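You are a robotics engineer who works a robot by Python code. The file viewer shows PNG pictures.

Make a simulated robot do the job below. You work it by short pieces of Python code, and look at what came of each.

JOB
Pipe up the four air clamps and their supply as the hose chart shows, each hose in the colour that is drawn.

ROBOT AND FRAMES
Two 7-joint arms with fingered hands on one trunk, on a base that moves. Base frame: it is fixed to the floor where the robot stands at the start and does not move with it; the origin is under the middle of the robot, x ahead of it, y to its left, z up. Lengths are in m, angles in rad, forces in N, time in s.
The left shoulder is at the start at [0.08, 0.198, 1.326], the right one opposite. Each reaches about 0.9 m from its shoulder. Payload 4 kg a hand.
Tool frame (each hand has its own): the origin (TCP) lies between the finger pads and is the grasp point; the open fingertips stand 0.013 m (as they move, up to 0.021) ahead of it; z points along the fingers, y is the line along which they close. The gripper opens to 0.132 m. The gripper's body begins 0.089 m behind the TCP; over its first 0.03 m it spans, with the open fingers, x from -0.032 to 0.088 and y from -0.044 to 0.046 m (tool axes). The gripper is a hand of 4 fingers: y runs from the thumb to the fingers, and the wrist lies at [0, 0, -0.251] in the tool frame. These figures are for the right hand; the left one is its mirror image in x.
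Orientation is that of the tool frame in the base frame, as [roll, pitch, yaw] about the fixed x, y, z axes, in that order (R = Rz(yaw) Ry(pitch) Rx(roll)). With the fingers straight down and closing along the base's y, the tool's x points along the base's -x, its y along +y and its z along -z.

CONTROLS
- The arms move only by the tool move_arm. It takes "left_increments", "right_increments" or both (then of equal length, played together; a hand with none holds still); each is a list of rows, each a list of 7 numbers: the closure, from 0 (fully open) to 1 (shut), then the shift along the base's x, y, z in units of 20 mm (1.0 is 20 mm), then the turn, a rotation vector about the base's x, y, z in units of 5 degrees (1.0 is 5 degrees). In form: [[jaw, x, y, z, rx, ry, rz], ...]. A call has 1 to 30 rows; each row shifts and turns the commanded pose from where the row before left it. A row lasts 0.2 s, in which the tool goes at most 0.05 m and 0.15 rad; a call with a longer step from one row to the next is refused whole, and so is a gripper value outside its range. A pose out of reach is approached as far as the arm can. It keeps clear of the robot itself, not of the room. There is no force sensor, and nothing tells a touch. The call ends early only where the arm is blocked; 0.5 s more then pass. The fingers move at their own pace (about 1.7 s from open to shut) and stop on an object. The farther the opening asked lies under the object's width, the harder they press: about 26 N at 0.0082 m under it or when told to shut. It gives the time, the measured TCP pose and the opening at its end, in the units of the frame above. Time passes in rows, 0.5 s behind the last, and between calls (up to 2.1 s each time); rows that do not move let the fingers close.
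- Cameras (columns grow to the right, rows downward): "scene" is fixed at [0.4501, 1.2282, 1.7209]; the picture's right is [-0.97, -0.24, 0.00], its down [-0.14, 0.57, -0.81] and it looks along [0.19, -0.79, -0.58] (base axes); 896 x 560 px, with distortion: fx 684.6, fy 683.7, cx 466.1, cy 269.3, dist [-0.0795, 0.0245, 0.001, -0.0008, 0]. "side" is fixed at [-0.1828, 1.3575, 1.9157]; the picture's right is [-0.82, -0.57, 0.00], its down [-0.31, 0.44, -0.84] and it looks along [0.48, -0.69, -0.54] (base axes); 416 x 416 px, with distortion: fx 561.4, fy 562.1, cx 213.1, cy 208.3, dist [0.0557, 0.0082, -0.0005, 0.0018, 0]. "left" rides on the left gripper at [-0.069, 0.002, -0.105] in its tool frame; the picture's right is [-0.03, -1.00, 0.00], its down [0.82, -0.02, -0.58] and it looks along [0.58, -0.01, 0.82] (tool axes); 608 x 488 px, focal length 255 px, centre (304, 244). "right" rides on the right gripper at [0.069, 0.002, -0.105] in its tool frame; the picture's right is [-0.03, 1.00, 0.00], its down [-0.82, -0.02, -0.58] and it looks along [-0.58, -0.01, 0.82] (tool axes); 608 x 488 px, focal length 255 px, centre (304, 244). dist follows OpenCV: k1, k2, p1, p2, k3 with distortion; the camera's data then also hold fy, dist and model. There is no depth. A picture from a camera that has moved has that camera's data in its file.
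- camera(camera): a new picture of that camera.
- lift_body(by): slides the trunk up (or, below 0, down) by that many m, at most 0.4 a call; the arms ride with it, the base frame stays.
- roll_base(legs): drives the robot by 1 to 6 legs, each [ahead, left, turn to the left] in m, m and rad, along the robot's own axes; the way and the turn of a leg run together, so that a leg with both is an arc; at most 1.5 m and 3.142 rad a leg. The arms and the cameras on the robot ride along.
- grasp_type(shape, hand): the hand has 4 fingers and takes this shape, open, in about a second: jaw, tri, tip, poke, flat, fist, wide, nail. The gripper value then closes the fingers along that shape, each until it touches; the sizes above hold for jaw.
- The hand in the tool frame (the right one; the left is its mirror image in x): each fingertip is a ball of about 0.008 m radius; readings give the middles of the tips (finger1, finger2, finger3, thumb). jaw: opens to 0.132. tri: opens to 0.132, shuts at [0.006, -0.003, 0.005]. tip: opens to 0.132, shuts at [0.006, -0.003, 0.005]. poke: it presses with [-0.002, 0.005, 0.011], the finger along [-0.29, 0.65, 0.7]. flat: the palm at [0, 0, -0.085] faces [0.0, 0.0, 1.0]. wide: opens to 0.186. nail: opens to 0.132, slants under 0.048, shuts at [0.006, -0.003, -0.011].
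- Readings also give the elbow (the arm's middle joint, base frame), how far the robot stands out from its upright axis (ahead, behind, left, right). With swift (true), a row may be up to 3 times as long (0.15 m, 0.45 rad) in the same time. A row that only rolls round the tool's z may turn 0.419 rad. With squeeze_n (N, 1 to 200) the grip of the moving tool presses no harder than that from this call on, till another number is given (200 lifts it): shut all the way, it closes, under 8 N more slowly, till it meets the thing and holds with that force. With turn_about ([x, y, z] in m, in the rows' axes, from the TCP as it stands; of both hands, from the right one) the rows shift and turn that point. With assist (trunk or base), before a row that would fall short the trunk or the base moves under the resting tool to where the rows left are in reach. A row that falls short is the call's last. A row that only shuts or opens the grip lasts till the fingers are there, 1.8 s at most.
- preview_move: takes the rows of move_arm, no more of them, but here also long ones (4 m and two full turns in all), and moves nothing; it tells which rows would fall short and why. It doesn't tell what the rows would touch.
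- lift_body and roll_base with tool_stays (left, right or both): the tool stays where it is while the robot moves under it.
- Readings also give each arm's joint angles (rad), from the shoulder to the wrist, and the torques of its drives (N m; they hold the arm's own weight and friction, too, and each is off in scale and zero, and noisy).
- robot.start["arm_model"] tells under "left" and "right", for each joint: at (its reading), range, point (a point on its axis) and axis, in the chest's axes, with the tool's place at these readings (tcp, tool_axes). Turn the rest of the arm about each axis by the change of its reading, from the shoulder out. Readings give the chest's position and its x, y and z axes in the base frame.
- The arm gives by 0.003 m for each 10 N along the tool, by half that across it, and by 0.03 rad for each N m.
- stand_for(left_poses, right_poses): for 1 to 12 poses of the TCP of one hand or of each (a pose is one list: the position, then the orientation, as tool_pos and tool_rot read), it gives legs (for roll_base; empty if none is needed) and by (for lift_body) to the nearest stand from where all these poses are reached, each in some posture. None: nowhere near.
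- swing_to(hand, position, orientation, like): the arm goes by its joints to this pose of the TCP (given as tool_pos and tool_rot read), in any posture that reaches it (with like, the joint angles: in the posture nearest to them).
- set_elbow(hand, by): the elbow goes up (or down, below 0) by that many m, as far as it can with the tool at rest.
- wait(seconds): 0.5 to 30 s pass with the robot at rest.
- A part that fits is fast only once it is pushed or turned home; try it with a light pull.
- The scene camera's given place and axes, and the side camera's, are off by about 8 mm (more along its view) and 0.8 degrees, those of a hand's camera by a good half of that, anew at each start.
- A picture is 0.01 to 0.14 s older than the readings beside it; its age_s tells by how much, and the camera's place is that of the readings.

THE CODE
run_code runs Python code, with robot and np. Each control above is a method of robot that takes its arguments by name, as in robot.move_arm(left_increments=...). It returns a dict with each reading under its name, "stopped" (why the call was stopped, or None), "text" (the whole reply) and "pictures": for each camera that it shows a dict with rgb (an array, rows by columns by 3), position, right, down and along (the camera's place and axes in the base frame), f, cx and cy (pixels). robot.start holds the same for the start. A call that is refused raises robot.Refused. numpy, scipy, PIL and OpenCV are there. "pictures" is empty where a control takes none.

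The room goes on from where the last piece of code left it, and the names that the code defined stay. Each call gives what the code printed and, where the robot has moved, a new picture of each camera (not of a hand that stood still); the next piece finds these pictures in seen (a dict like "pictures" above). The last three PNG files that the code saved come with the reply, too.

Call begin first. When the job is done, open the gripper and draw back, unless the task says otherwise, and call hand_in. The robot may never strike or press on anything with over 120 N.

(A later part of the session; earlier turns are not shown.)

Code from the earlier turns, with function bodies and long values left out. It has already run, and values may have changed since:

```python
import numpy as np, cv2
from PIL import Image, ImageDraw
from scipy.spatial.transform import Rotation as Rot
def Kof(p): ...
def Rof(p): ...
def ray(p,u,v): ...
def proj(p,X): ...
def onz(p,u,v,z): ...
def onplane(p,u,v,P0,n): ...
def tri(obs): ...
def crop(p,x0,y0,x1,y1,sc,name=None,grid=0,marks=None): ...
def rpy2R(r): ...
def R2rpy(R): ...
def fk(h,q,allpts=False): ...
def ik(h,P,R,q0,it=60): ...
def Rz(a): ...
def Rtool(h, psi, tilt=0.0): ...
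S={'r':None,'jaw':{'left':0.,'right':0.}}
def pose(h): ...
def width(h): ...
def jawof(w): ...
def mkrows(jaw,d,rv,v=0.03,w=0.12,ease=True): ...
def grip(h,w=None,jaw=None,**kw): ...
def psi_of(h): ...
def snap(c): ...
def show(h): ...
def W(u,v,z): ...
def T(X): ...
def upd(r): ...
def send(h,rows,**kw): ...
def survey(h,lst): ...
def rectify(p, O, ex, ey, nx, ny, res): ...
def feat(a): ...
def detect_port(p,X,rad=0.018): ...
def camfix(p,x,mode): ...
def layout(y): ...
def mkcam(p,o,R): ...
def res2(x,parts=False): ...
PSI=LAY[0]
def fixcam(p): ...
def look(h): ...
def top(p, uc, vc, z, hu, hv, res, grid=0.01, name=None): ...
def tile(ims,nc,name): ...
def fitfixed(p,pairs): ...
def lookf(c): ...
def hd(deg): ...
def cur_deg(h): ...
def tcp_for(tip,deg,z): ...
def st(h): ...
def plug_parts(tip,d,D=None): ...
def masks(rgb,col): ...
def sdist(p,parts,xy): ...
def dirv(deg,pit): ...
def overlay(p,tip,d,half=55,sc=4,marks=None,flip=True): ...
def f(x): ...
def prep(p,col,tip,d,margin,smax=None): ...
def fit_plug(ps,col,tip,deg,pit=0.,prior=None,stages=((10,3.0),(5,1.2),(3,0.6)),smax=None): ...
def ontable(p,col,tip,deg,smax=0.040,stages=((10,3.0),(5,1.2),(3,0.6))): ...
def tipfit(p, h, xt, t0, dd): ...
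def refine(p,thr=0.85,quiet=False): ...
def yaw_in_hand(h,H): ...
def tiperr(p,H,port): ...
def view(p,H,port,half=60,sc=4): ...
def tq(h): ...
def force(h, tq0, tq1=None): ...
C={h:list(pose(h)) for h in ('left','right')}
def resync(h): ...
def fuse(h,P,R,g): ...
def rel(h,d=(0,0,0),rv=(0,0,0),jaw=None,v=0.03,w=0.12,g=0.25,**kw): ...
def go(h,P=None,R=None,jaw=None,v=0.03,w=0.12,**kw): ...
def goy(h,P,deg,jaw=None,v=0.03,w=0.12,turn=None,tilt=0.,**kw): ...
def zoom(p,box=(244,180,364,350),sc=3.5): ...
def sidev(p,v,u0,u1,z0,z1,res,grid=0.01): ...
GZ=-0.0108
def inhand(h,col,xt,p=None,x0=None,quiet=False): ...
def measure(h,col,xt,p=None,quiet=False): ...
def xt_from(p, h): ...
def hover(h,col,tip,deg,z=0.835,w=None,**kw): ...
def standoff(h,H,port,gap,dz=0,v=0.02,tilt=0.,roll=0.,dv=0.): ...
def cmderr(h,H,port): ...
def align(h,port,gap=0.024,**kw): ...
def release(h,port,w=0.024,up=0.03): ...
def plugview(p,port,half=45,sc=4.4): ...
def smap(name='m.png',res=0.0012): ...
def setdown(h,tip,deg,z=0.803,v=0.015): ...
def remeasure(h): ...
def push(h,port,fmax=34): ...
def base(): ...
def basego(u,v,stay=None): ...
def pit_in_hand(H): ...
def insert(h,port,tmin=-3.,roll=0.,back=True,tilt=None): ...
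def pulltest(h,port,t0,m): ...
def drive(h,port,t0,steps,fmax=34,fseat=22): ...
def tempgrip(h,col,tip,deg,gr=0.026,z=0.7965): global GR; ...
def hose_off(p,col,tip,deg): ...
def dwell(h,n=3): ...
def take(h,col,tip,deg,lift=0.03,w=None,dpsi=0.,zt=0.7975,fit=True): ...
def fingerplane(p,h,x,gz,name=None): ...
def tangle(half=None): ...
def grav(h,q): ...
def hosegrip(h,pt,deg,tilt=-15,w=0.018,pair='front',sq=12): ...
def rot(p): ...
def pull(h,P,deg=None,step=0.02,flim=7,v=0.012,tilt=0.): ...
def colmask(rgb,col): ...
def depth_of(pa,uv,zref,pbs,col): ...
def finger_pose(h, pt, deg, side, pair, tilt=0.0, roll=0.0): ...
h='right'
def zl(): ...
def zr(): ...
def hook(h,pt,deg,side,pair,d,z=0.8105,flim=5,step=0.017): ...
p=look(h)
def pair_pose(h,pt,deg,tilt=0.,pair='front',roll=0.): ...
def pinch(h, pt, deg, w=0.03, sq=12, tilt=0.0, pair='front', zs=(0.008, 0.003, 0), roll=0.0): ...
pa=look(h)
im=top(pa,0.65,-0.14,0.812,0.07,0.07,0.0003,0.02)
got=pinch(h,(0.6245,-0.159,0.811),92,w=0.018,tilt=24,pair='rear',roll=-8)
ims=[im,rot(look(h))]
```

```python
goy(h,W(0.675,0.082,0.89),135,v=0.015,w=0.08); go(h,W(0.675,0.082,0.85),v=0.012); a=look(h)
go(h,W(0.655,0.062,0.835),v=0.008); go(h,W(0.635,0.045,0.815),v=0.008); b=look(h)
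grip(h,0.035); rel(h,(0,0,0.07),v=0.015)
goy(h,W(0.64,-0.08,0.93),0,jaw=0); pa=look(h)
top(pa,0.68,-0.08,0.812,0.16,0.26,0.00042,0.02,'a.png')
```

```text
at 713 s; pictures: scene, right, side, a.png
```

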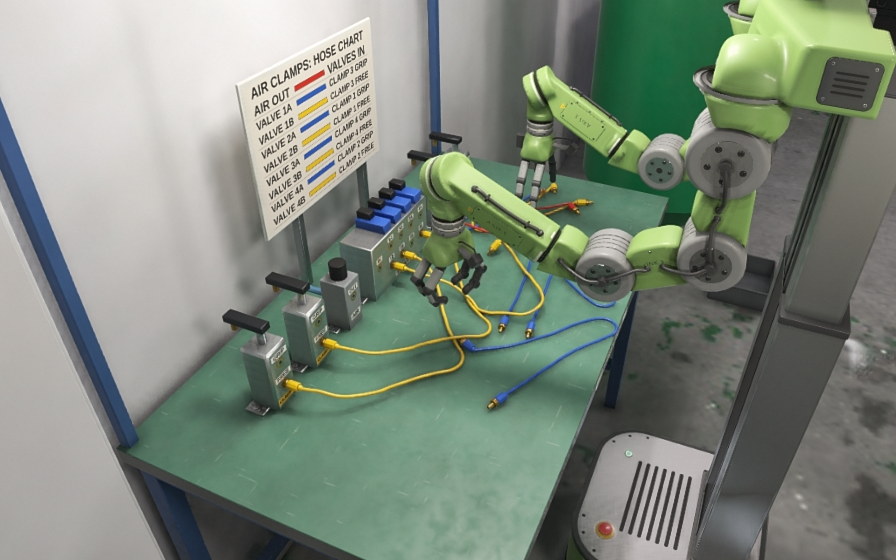

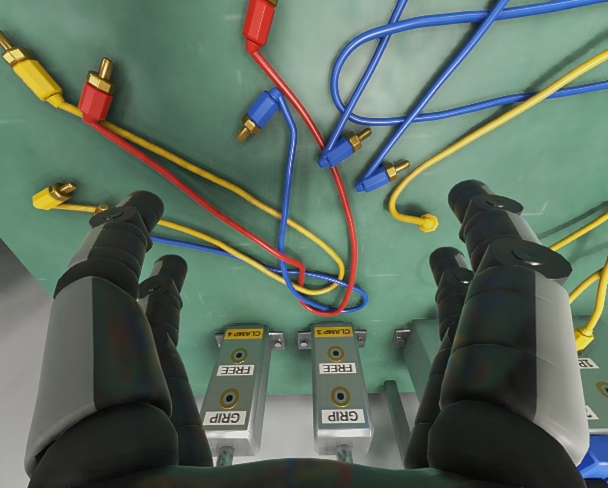

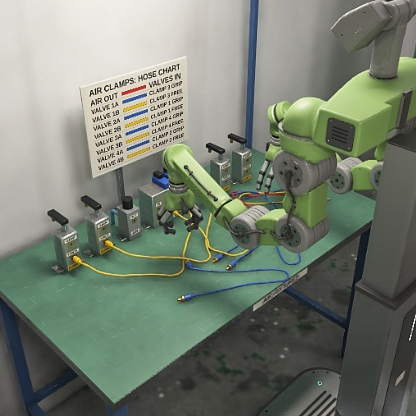

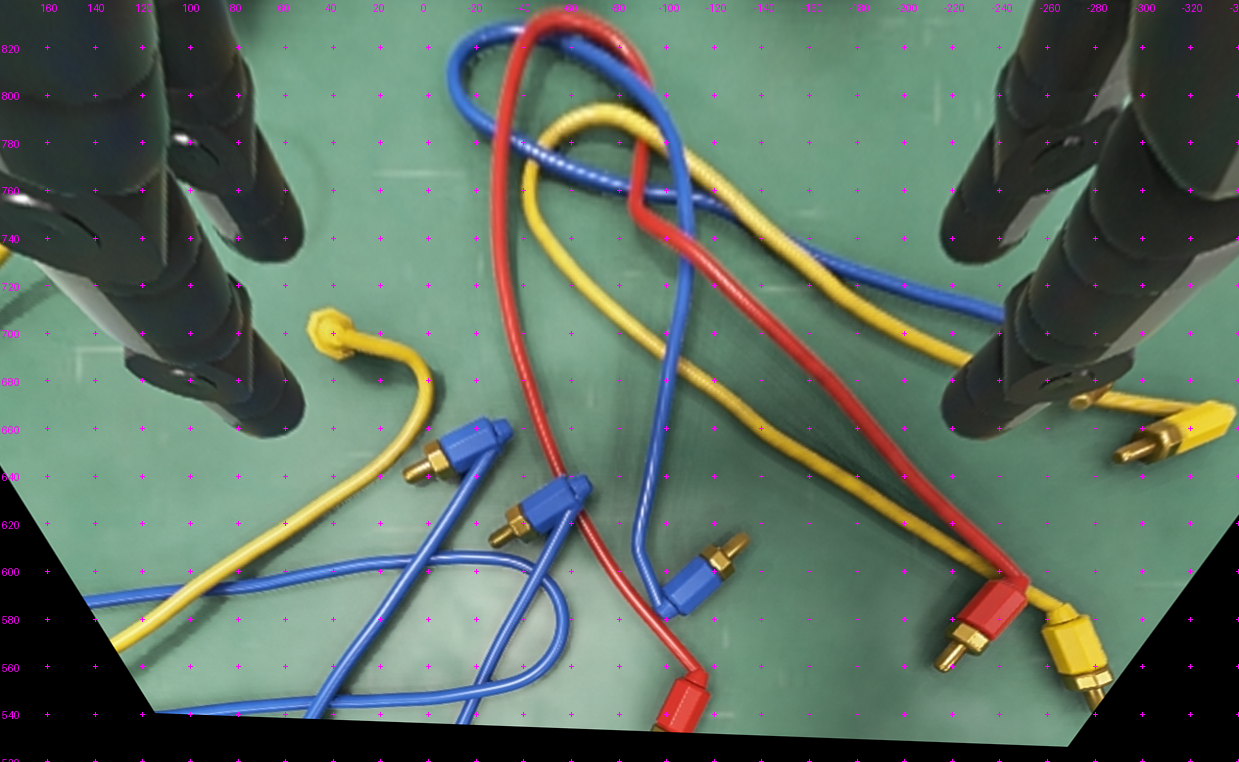

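```python
goy(h,W(0.62,-0.20,0.89),40); pb=look(h)
for uv,c in (((0.68,-0.169),'red'),((0.64,-0.203),'red'),((0.62,-0.222),'red'),((0.776,-0.103),'blue'),((0.76,-0.03),'red'),((0.70,-0.036),'red'),((0.755,-0.128),'yellow')): depth_of(pa,uv,0.812,[pb],c)
```

```text
(0.68, -0.169) red [([0.6752, -0.165, 0.8215], 6), ([0.6717, -0.1621, 0.8285], 4)]
(0.64, -0.203) red [([0.6397, -0.2024, 0.813], 5), ([0.6384, -0.2001, 0.817], 1), ([0.6376, -0.1987, 0.8195], 2)]
(0.62, -0.222) red [([0.6206, -0.2236, 0.8095], 6), ([0.6191, -0.2194, 0.816], 5)]
(0.776, -0.103) blue [([0.7689, -0.1021, 0.8195], 6), ([0.7162, -0.0956, 0.8755], 4)]
(0.76, -0.03) red [([0.7574, -0.0306, 0.815], 7)]
(0.7, -0.036) red [([0.7018, -0.0354, 0.809], 7)]
(0.755, -0.128) yellow [([0.7618, -0.1298, 0.804], 1), ([0.7558, -0.1282, 0.811], 11)]
at 715 s; pictures: scene, right, side
```

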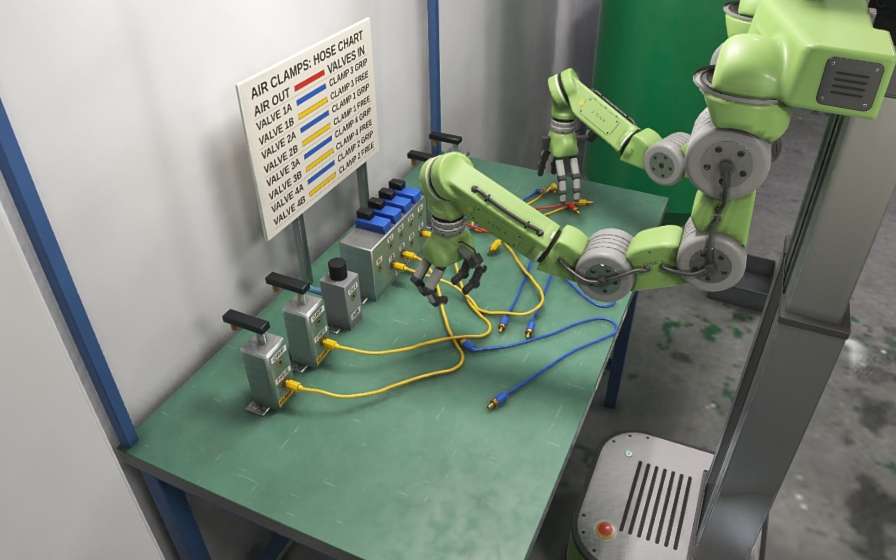

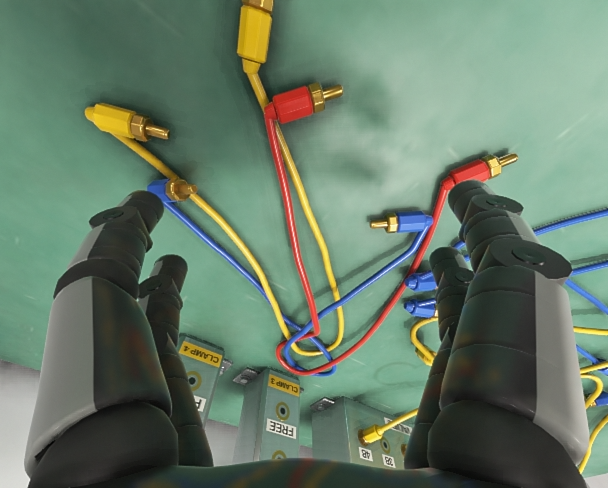

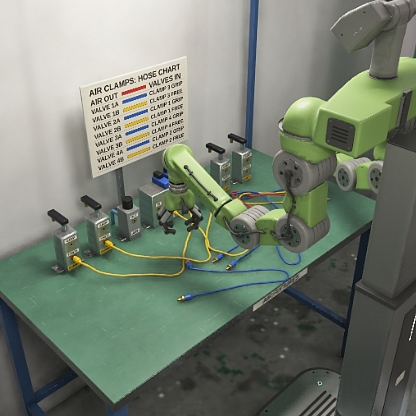

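```python
got=pinch(h,(0.664,-0.174,0.820),44,w=0.024); ims=[rot(look(h))]; print(got)
if got:
    go(h,C[h][0]+W(0.01,0.01,0.06),v=0.012)
    goy(h,W(0.635,-0.115,0.875),12,v=0.015,w=0.08); goy(h,W(0.63,-0.062,0.86),-12,v=0.015,w=0.08); ims.append(rot(look(h)))
    go(h,W(0.625,-0.060,0.825),v=0.01); grip(h,0.035); rel(h,(0,0,0.07),v=0.015)
goy(h,W(0.64,-0.10,0.93),0,jaw=0); pa=look(h)
top(pa,0.68,-0.10,0.812,0.16,0.2,0.00042,0.02,'a.png')
```

```text
dz 0 F [ 0.2  0.2 -0.3] gaps rear/front [0.0154 0.0183]
True
at 735 s; pictures: scene, right, side, a.png
```

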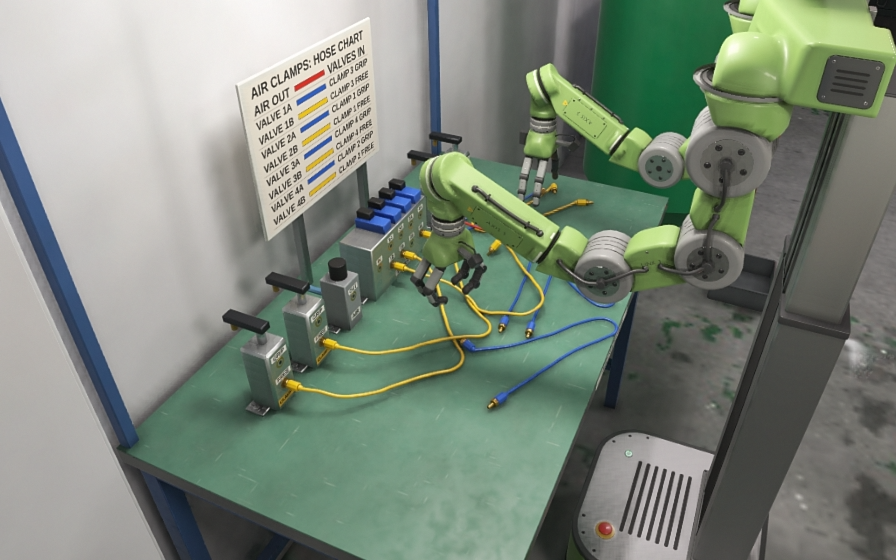

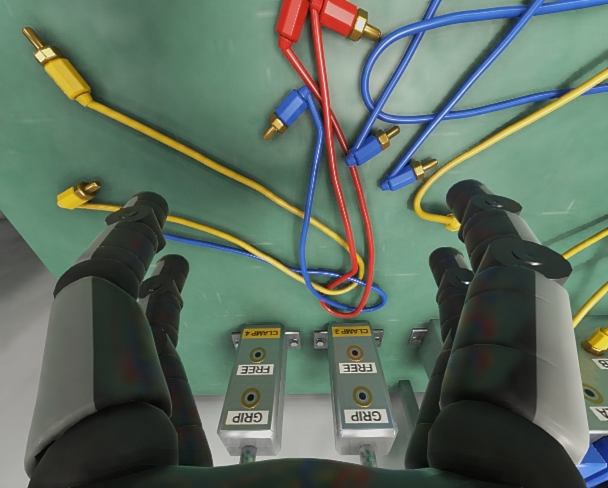

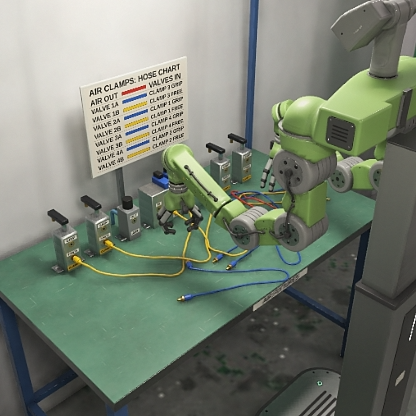

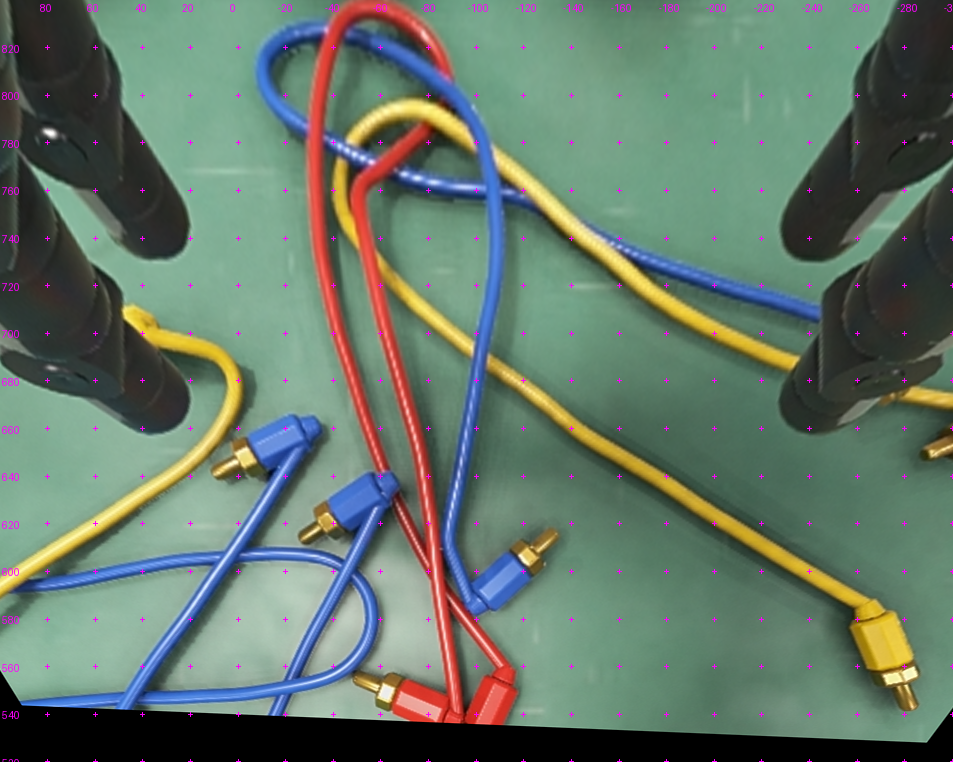

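```python
import inspect, os
print(os.listdir('.'))
smap()
```

```text
['now.json', '.link', 'lib3.py', '.new', 'a.png', 'lib4.py', '.mark', 'c.png', '.shown', 'lib6.py', 'lib.py', 'lib2.py', 'printed.txt', 'lib5.py', 'pics', 'm.png', 'b.png']
at 735 s; pictures: m.png
```

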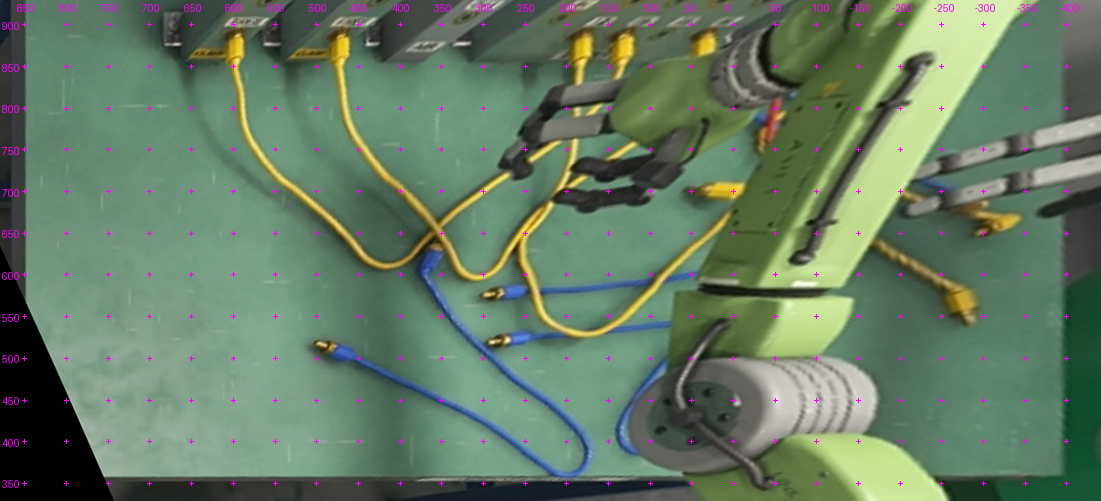

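```python
s=open('lib4.py').read(); print(s[:5200])
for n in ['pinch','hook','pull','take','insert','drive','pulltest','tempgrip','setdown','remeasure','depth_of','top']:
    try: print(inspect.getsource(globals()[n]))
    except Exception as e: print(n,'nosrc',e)
pa=look('right')
top(pa,0.68,-0.11,0.805,0.19,0.26,0.0005,0.02,'a.png')
Image.fromarray(pa['rgb']).rotate(180).resize((1216,976)).save('b.png')
st('right'); st('left'); print(base())
```

```text
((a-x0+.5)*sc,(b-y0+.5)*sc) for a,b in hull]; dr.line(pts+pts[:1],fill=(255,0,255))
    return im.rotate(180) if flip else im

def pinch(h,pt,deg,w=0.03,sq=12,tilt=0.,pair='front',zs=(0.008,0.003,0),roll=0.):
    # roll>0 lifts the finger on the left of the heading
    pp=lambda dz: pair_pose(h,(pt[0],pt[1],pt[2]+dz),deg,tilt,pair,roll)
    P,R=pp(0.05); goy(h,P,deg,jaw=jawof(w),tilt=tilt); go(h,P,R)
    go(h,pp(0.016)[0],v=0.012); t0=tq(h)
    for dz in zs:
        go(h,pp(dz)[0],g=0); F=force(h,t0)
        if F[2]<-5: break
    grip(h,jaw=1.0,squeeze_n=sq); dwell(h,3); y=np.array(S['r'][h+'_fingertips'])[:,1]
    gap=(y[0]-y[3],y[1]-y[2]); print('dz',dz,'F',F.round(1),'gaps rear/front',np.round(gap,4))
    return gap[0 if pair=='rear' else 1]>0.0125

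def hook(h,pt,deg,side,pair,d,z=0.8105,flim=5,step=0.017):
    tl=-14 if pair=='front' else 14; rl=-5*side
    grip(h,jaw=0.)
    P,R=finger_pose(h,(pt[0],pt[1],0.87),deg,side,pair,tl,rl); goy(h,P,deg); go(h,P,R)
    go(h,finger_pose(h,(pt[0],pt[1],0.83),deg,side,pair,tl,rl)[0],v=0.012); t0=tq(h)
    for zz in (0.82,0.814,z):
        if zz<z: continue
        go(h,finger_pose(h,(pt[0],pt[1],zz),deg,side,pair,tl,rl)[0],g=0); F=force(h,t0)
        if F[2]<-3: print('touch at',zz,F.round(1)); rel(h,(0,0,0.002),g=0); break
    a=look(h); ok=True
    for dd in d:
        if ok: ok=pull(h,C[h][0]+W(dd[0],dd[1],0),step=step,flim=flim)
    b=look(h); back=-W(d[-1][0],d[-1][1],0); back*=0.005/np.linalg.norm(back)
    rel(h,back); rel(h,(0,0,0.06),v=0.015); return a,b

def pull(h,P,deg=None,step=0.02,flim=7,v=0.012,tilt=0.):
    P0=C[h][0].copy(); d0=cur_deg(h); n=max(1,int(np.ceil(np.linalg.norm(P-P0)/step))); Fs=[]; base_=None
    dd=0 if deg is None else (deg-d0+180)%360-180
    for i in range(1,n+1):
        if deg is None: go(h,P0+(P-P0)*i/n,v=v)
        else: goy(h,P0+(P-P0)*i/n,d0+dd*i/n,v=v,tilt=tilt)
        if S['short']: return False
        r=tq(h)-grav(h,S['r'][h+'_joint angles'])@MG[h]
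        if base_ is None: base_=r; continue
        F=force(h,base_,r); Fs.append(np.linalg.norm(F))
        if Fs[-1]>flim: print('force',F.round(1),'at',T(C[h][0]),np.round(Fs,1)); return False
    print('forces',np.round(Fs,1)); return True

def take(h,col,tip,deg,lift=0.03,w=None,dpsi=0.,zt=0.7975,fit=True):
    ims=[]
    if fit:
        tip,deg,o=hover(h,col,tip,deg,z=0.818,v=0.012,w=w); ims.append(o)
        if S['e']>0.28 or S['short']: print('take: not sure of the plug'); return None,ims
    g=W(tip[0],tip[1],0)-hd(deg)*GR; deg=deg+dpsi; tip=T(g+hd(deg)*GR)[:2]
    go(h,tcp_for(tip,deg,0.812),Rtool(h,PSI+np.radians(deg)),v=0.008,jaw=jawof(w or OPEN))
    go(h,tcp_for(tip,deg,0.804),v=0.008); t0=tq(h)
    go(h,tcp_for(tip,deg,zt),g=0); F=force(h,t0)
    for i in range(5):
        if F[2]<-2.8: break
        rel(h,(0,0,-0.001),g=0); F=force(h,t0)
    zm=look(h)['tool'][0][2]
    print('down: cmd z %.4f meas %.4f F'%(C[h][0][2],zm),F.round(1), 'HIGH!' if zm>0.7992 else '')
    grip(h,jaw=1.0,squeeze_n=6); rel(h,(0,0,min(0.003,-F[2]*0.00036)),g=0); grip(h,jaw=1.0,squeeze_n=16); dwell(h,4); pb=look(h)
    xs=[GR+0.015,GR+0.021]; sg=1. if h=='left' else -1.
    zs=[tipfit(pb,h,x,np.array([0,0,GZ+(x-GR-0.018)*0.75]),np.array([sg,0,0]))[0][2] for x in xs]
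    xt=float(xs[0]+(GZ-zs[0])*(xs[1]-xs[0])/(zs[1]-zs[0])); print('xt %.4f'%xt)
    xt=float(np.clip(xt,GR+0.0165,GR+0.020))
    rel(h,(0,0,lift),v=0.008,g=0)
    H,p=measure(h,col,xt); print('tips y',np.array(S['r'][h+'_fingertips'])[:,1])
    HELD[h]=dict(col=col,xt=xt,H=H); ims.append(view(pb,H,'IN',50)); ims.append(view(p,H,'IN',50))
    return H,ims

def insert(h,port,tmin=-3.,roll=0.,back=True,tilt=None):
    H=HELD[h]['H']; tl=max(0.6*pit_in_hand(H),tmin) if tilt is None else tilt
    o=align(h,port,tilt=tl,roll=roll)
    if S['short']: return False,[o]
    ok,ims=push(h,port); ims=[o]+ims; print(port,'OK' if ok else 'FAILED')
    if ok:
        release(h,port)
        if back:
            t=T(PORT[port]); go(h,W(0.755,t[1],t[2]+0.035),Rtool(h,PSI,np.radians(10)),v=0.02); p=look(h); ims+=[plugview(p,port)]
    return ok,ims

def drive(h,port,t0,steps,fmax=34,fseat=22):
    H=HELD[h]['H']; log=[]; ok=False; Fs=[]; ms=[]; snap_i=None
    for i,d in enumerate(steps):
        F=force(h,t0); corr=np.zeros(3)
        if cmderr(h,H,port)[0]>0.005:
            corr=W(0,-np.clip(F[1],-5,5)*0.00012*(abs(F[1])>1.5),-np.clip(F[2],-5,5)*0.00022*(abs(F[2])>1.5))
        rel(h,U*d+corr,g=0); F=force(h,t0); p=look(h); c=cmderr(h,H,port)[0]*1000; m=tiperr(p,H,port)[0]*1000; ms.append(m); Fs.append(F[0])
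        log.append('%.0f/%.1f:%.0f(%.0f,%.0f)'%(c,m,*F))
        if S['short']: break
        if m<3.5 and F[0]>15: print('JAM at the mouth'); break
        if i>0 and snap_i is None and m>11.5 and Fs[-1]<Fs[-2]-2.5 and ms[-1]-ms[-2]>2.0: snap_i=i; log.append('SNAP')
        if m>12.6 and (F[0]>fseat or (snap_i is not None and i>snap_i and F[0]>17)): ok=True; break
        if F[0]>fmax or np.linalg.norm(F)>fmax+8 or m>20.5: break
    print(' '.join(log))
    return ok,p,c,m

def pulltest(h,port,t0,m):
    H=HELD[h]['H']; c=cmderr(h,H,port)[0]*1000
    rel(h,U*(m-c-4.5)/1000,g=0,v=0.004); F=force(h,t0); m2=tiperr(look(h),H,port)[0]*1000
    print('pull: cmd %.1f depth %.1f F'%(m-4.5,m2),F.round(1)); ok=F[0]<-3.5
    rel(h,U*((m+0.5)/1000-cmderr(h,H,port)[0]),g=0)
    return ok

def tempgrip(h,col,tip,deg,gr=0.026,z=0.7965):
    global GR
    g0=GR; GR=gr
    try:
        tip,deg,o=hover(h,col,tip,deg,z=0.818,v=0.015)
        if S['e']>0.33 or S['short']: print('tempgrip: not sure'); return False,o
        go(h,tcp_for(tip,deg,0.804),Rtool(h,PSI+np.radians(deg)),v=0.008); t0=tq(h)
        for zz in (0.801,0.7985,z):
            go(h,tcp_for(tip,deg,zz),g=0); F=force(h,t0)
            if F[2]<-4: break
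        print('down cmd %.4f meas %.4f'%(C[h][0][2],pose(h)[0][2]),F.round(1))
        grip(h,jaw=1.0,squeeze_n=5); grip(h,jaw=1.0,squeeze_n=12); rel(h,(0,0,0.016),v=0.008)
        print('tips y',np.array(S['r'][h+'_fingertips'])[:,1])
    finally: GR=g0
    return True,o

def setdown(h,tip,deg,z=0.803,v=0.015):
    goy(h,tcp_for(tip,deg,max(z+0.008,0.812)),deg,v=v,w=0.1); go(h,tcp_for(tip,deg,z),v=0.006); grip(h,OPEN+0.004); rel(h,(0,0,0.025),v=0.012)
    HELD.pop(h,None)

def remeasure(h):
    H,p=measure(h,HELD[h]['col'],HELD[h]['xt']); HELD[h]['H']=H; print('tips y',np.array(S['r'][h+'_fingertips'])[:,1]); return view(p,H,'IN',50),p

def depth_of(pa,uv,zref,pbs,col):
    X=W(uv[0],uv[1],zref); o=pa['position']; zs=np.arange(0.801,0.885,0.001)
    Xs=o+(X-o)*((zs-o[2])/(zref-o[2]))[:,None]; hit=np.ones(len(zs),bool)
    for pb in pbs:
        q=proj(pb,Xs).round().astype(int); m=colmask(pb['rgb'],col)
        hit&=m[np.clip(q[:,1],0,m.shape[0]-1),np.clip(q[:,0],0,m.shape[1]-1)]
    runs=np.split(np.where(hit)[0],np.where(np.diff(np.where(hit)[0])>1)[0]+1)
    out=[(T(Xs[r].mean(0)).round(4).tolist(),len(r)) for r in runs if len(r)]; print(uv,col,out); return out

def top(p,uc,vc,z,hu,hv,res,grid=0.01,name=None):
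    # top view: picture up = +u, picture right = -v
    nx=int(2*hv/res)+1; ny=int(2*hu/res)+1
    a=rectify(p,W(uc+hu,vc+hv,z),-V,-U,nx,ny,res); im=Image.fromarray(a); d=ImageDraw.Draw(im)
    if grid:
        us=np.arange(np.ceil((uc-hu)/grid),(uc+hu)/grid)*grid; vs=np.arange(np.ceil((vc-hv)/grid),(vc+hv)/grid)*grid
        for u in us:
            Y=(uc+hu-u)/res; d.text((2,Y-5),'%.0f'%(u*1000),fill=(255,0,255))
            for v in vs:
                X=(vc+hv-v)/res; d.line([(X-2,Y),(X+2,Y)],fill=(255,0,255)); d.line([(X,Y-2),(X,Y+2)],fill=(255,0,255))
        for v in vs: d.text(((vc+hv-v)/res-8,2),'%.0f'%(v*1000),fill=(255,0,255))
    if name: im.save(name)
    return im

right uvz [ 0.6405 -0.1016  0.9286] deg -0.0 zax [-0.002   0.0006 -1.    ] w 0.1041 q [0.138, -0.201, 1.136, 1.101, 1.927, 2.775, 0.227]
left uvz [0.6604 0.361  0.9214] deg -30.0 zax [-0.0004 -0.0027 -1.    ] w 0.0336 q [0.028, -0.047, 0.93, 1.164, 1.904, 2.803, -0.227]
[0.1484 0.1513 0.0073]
at 735 s; pictures: a.png, b.png
```

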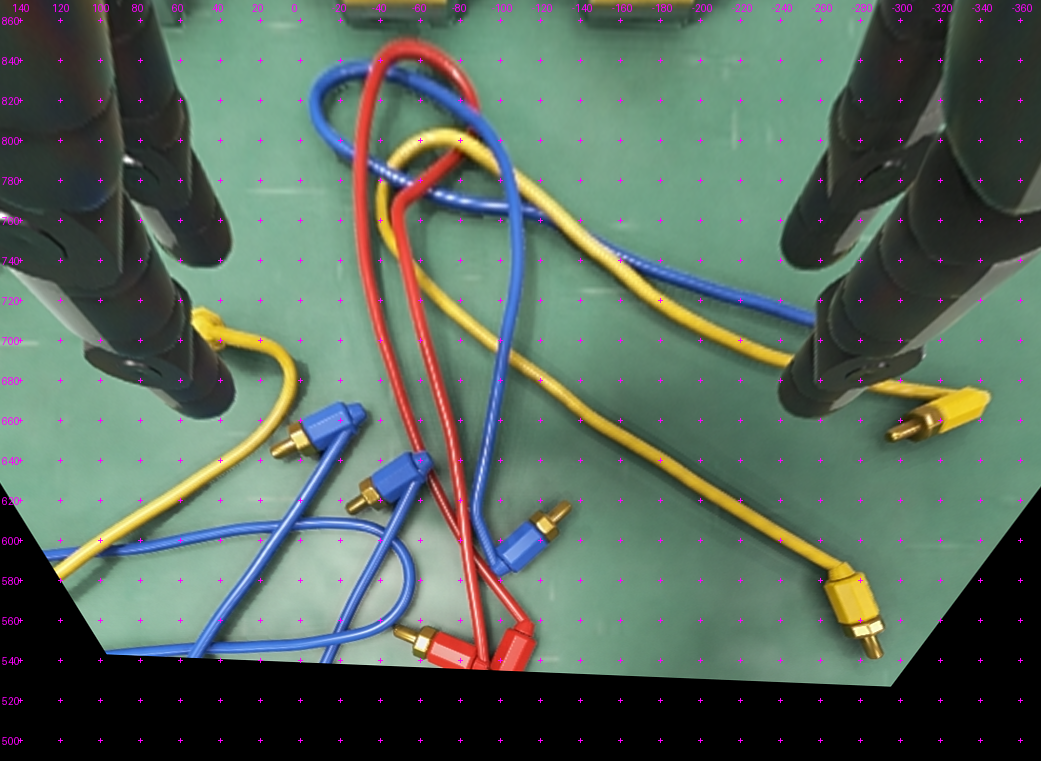

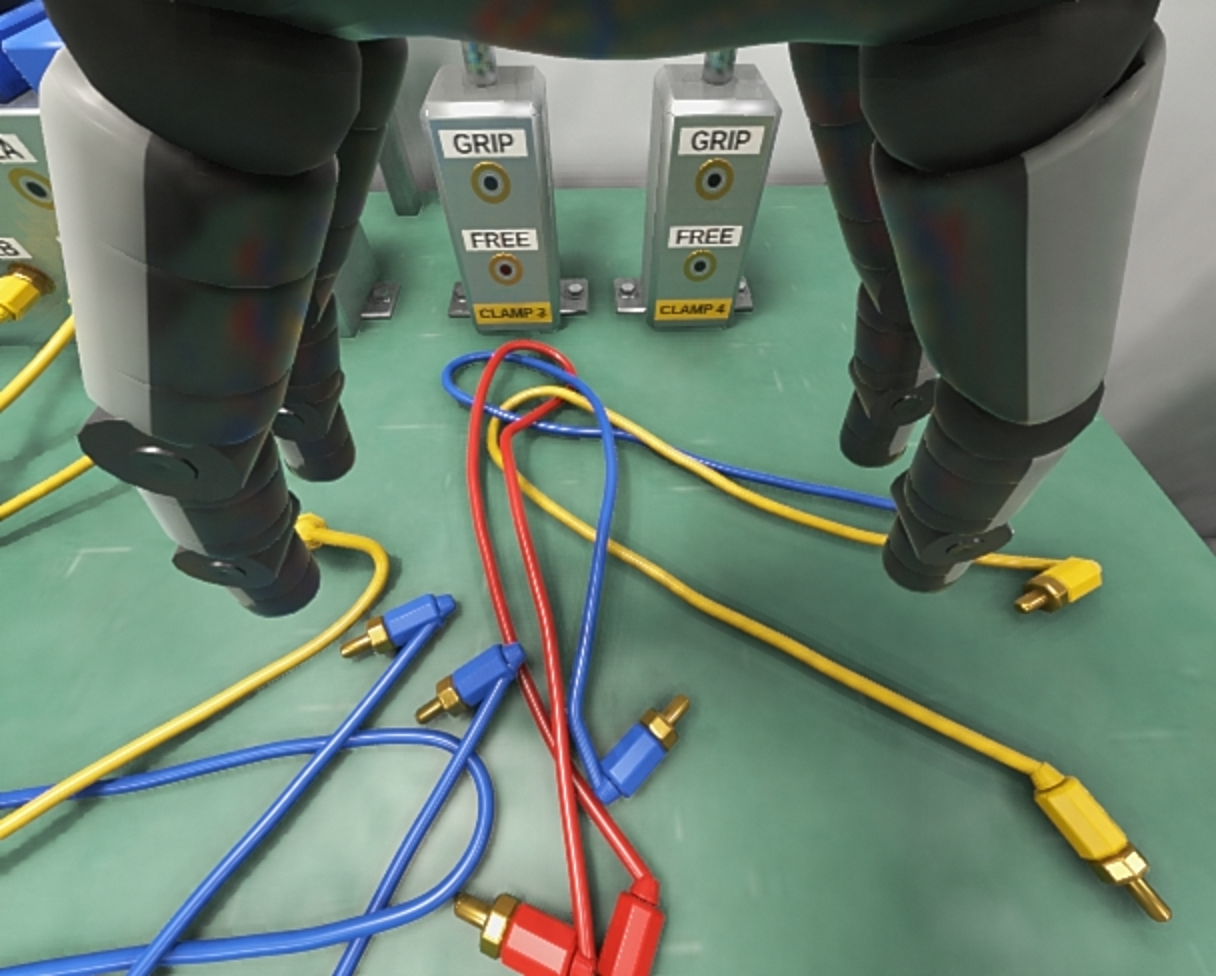

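```python
h='right'
goy(h,W(0.66,-0.20,0.93),35,v=0.03); pb=look(h)
goy(h,W(0.70,-0.27,0.93),70,v=0.03); pc=look(h)
for uv in [(0.81,-0.0325),(0.825,-0.036),(0.79,-0.030),(0.76,-0.031),(0.846,-0.055)]:
    depth_of(pa,uv,0.805,[pb,pc],'red')
Image.fromarray(pc['rgb']).rotate(180).resize((1216,976)).save('b.png')
st(h)
```

```text
(0.81, -0.0325) red [([0.7972, -0.036, 0.817], 9)]
(0.825, -0.036) red [([0.8109, -0.0394, 0.8175], 8)]
(0.79, -0.03) red [([0.7793, -0.0333, 0.816], 5)]
(0.76, -0.031) red [([0.7541, -0.0331, 0.812], 9)]
(0.846, -0.055) red [([0.8338, -0.0569, 0.815], 1), ([0.8227, -0.0586, 0.824], 15)]
right uvz [ 0.701  -0.269   0.9296] deg 70.1 zax [-0.0048  0.006  -1.    ] w 0.132 q [0.447, 0.271, 0.988, 0.595, 2.267, 2.356, -0.97]
at 739 s; pictures: scene, right, side, b.png
```

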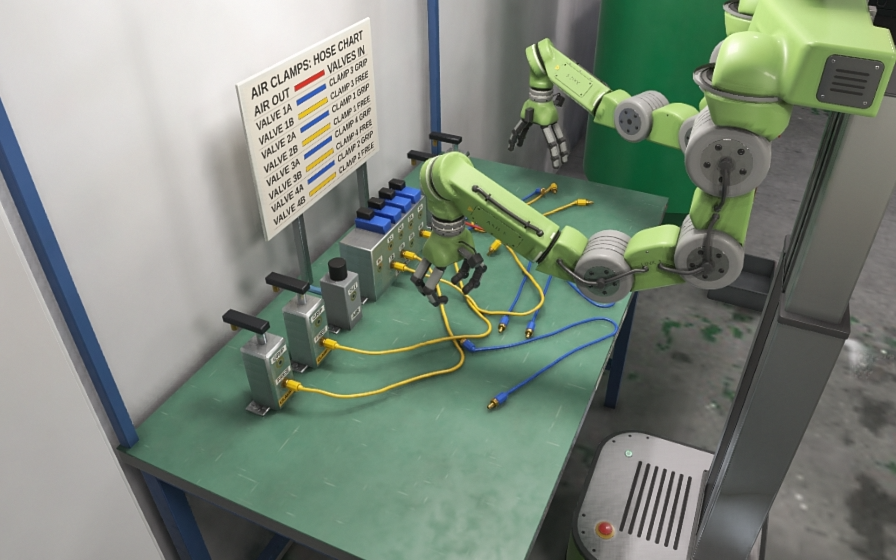

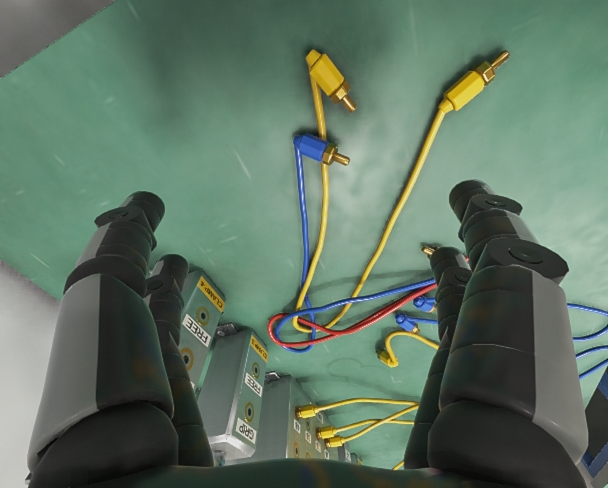

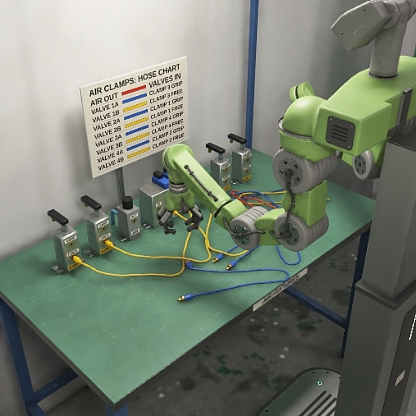

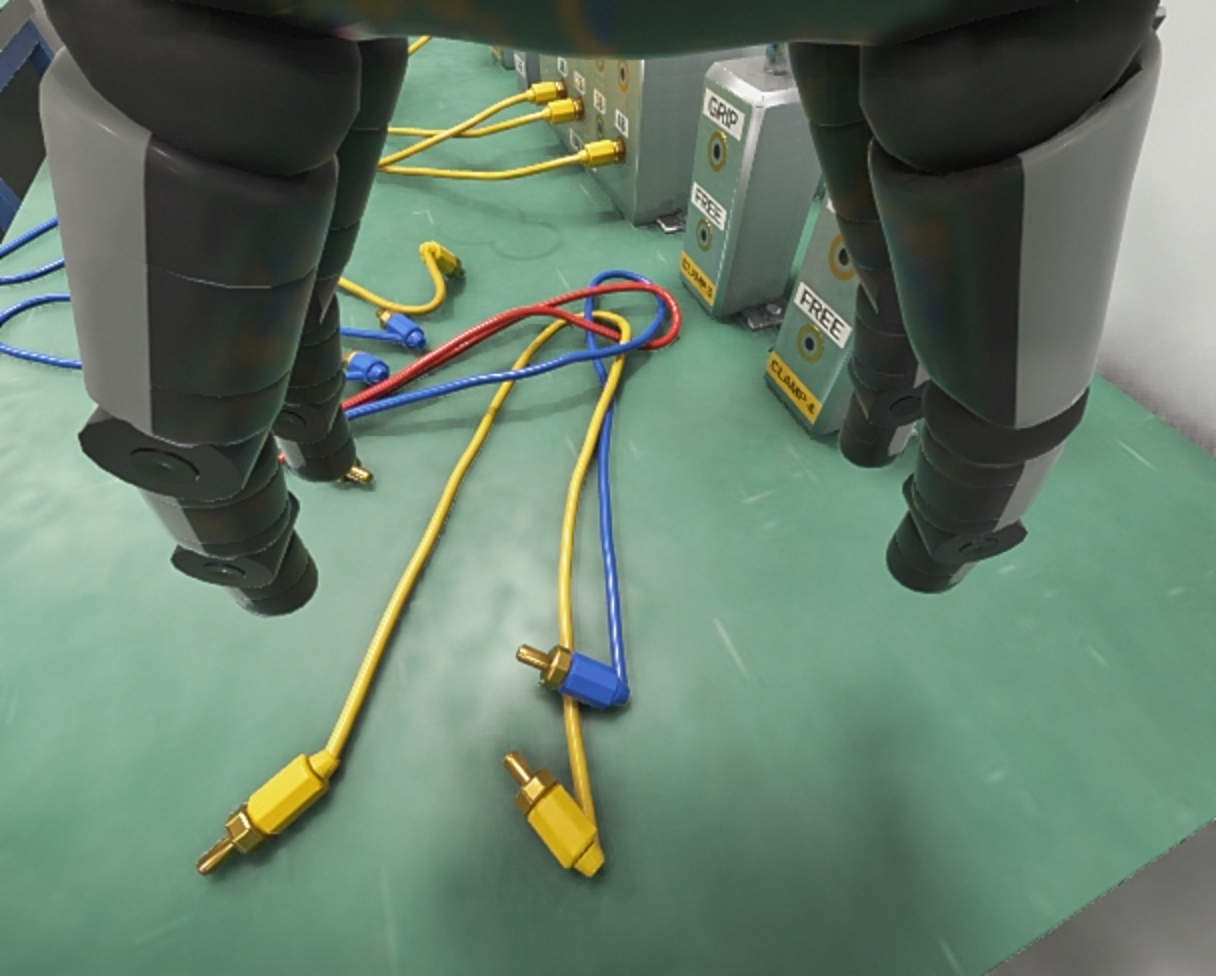

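```python
goy('right',W(0.69,-0.30,0.93),70,v=0.03)
basego(0.18,-0.02,stay='right')
h='left'
goy(h,W(0.74,-0.03,0.90),-8,tilt=15,jaw=jawof(0.02)); st(h)
pl=look(h)
top(pl,0.78,-0.04,0.817,0.07,0.09,0.0002,0.01,'a.png')
Image.fromarray(look('right')['rgb']).rotate(180).resize((1216,976)).save('b.png')
```

```text
base [ 0.174 -0.018  0.007] chest z 1.3116
(pose off by [ 1.5  4.4 -0.5] mm)
left uvz [ 0.7415 -0.0256  0.8995] deg -8.1 zax [ 0.2544 -0.0369 -0.9664] w 0.0187 q [-0.443, 0.3, 0.297, 1.457, 2.248, 2.264, 1.019]
at 747 s; pictures: scene, right, left, side, a.png, b.png
```

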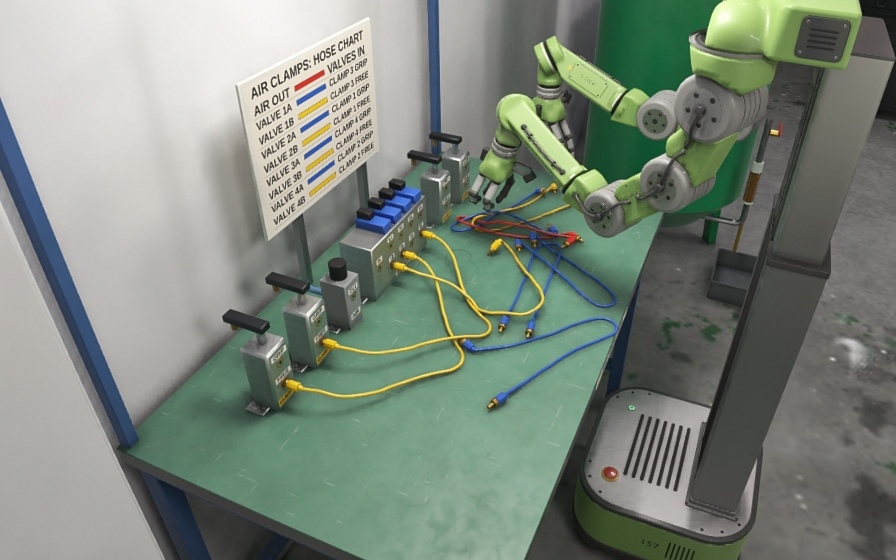

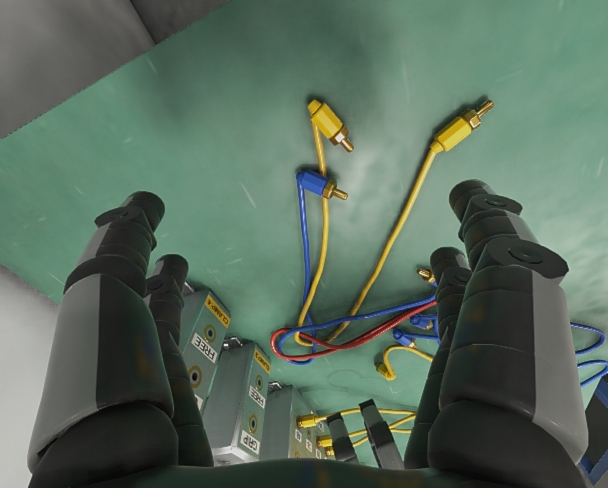

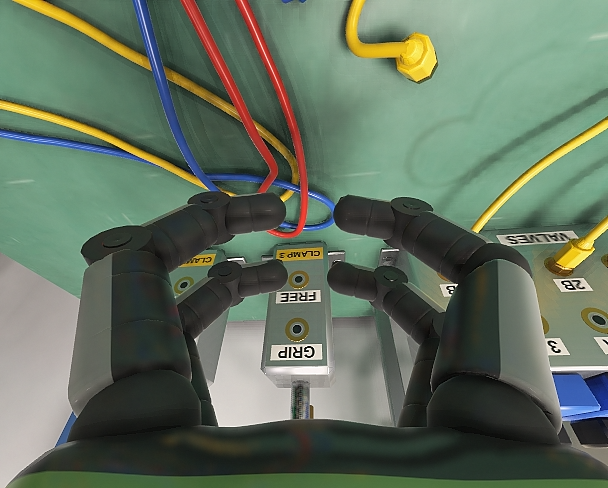

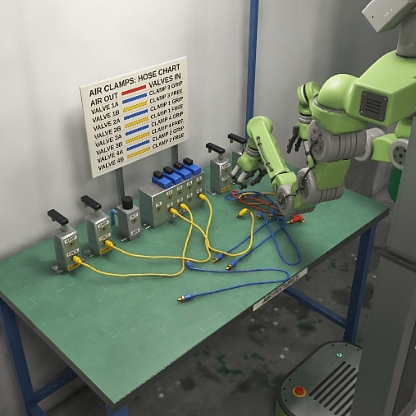

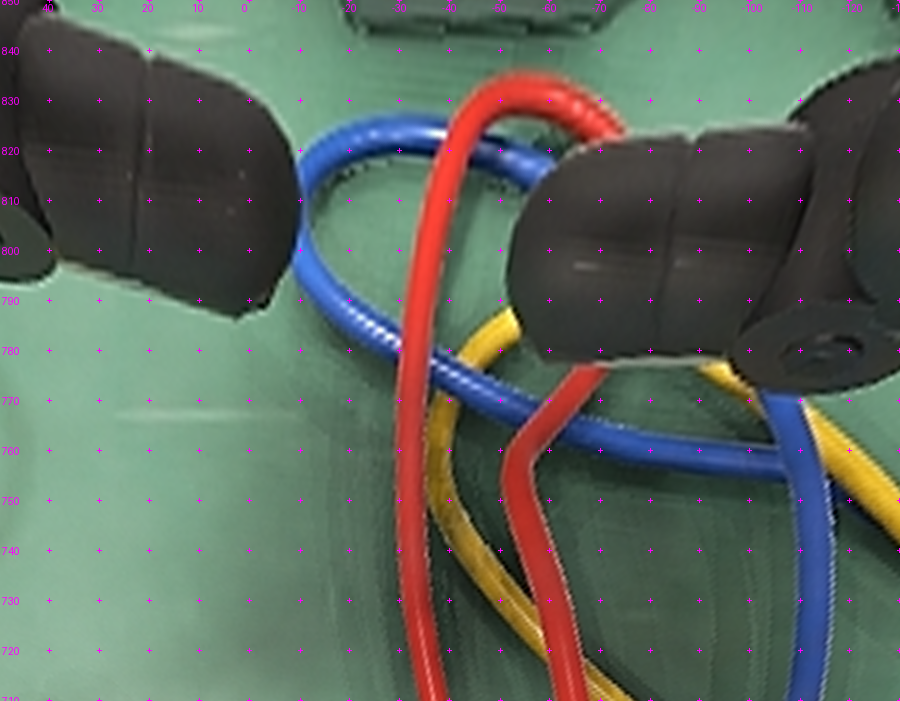

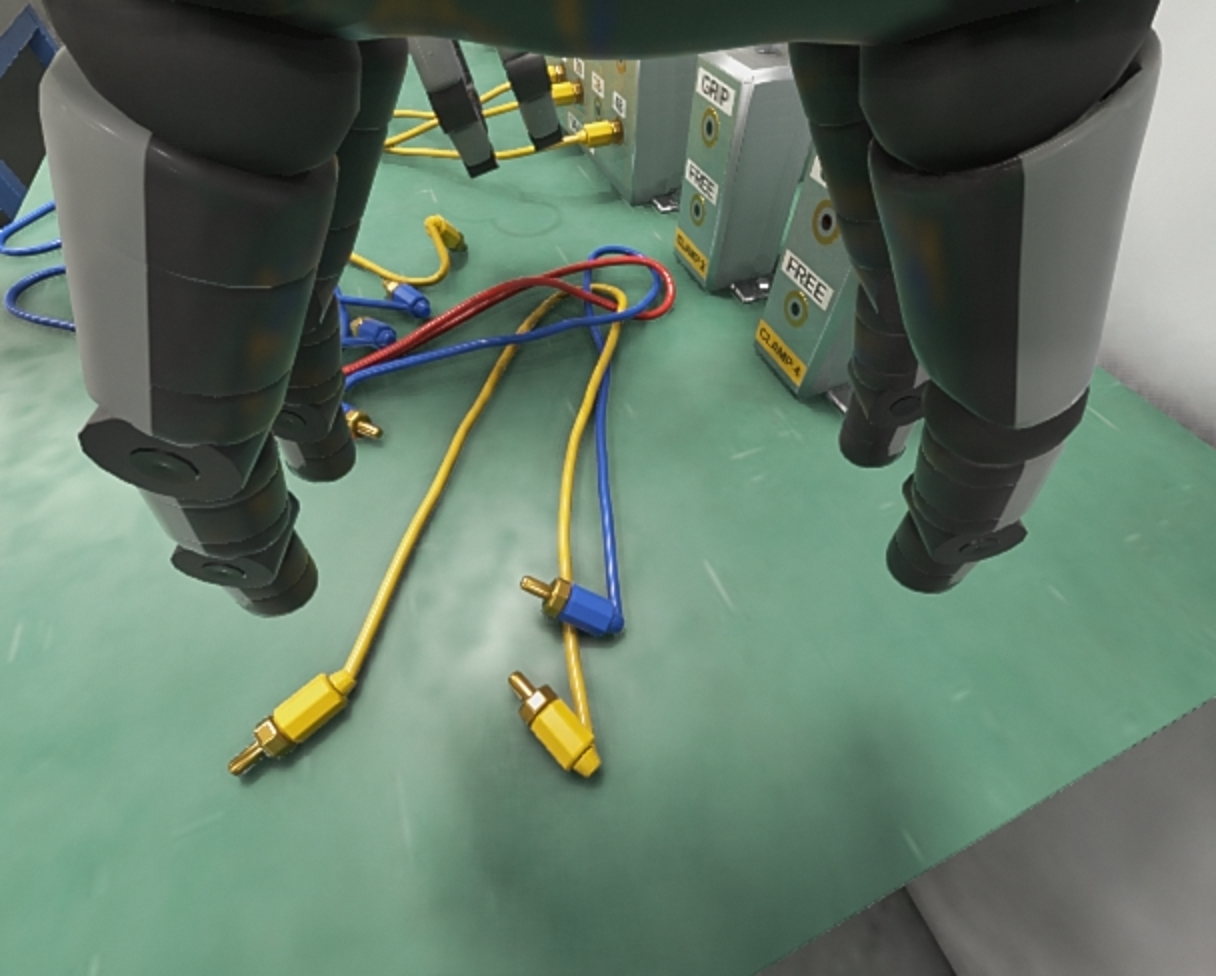

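```python
h='left'
ok=pinch(h,(0.803,-0.036,0.8175),-8,w=0.016,tilt=18,pair='rear',zs=(0.008,0.003,0))
p1=look(h); print(ok); st(h)
if ok:
    pull(h,C[h][0]+W(-0.012,0,0.06),step=0.015,flim=5)
p2=look(h); p3=look('right')
tile([Image.fromarray(p['rgb']).rotate(180) for p in (p1,p2,p3)],3,'a.png')
```

```text
dz 0 F [-0.1  0.2  0.5] gaps rear/front [0.0175 0.0127]
True
left uvz [ 0.8211 -0.0387  0.813 ] deg -7.7 zax [ 0.3085 -0.0451 -0.9502] w 0.0 q [-0.407, 0.588, 0.035, 1.129, 2.529, 1.737, 1.299]
forces [1.3 1.7 0.3 1. ]
at 757 s; pictures: scene, left, side, a.png
```

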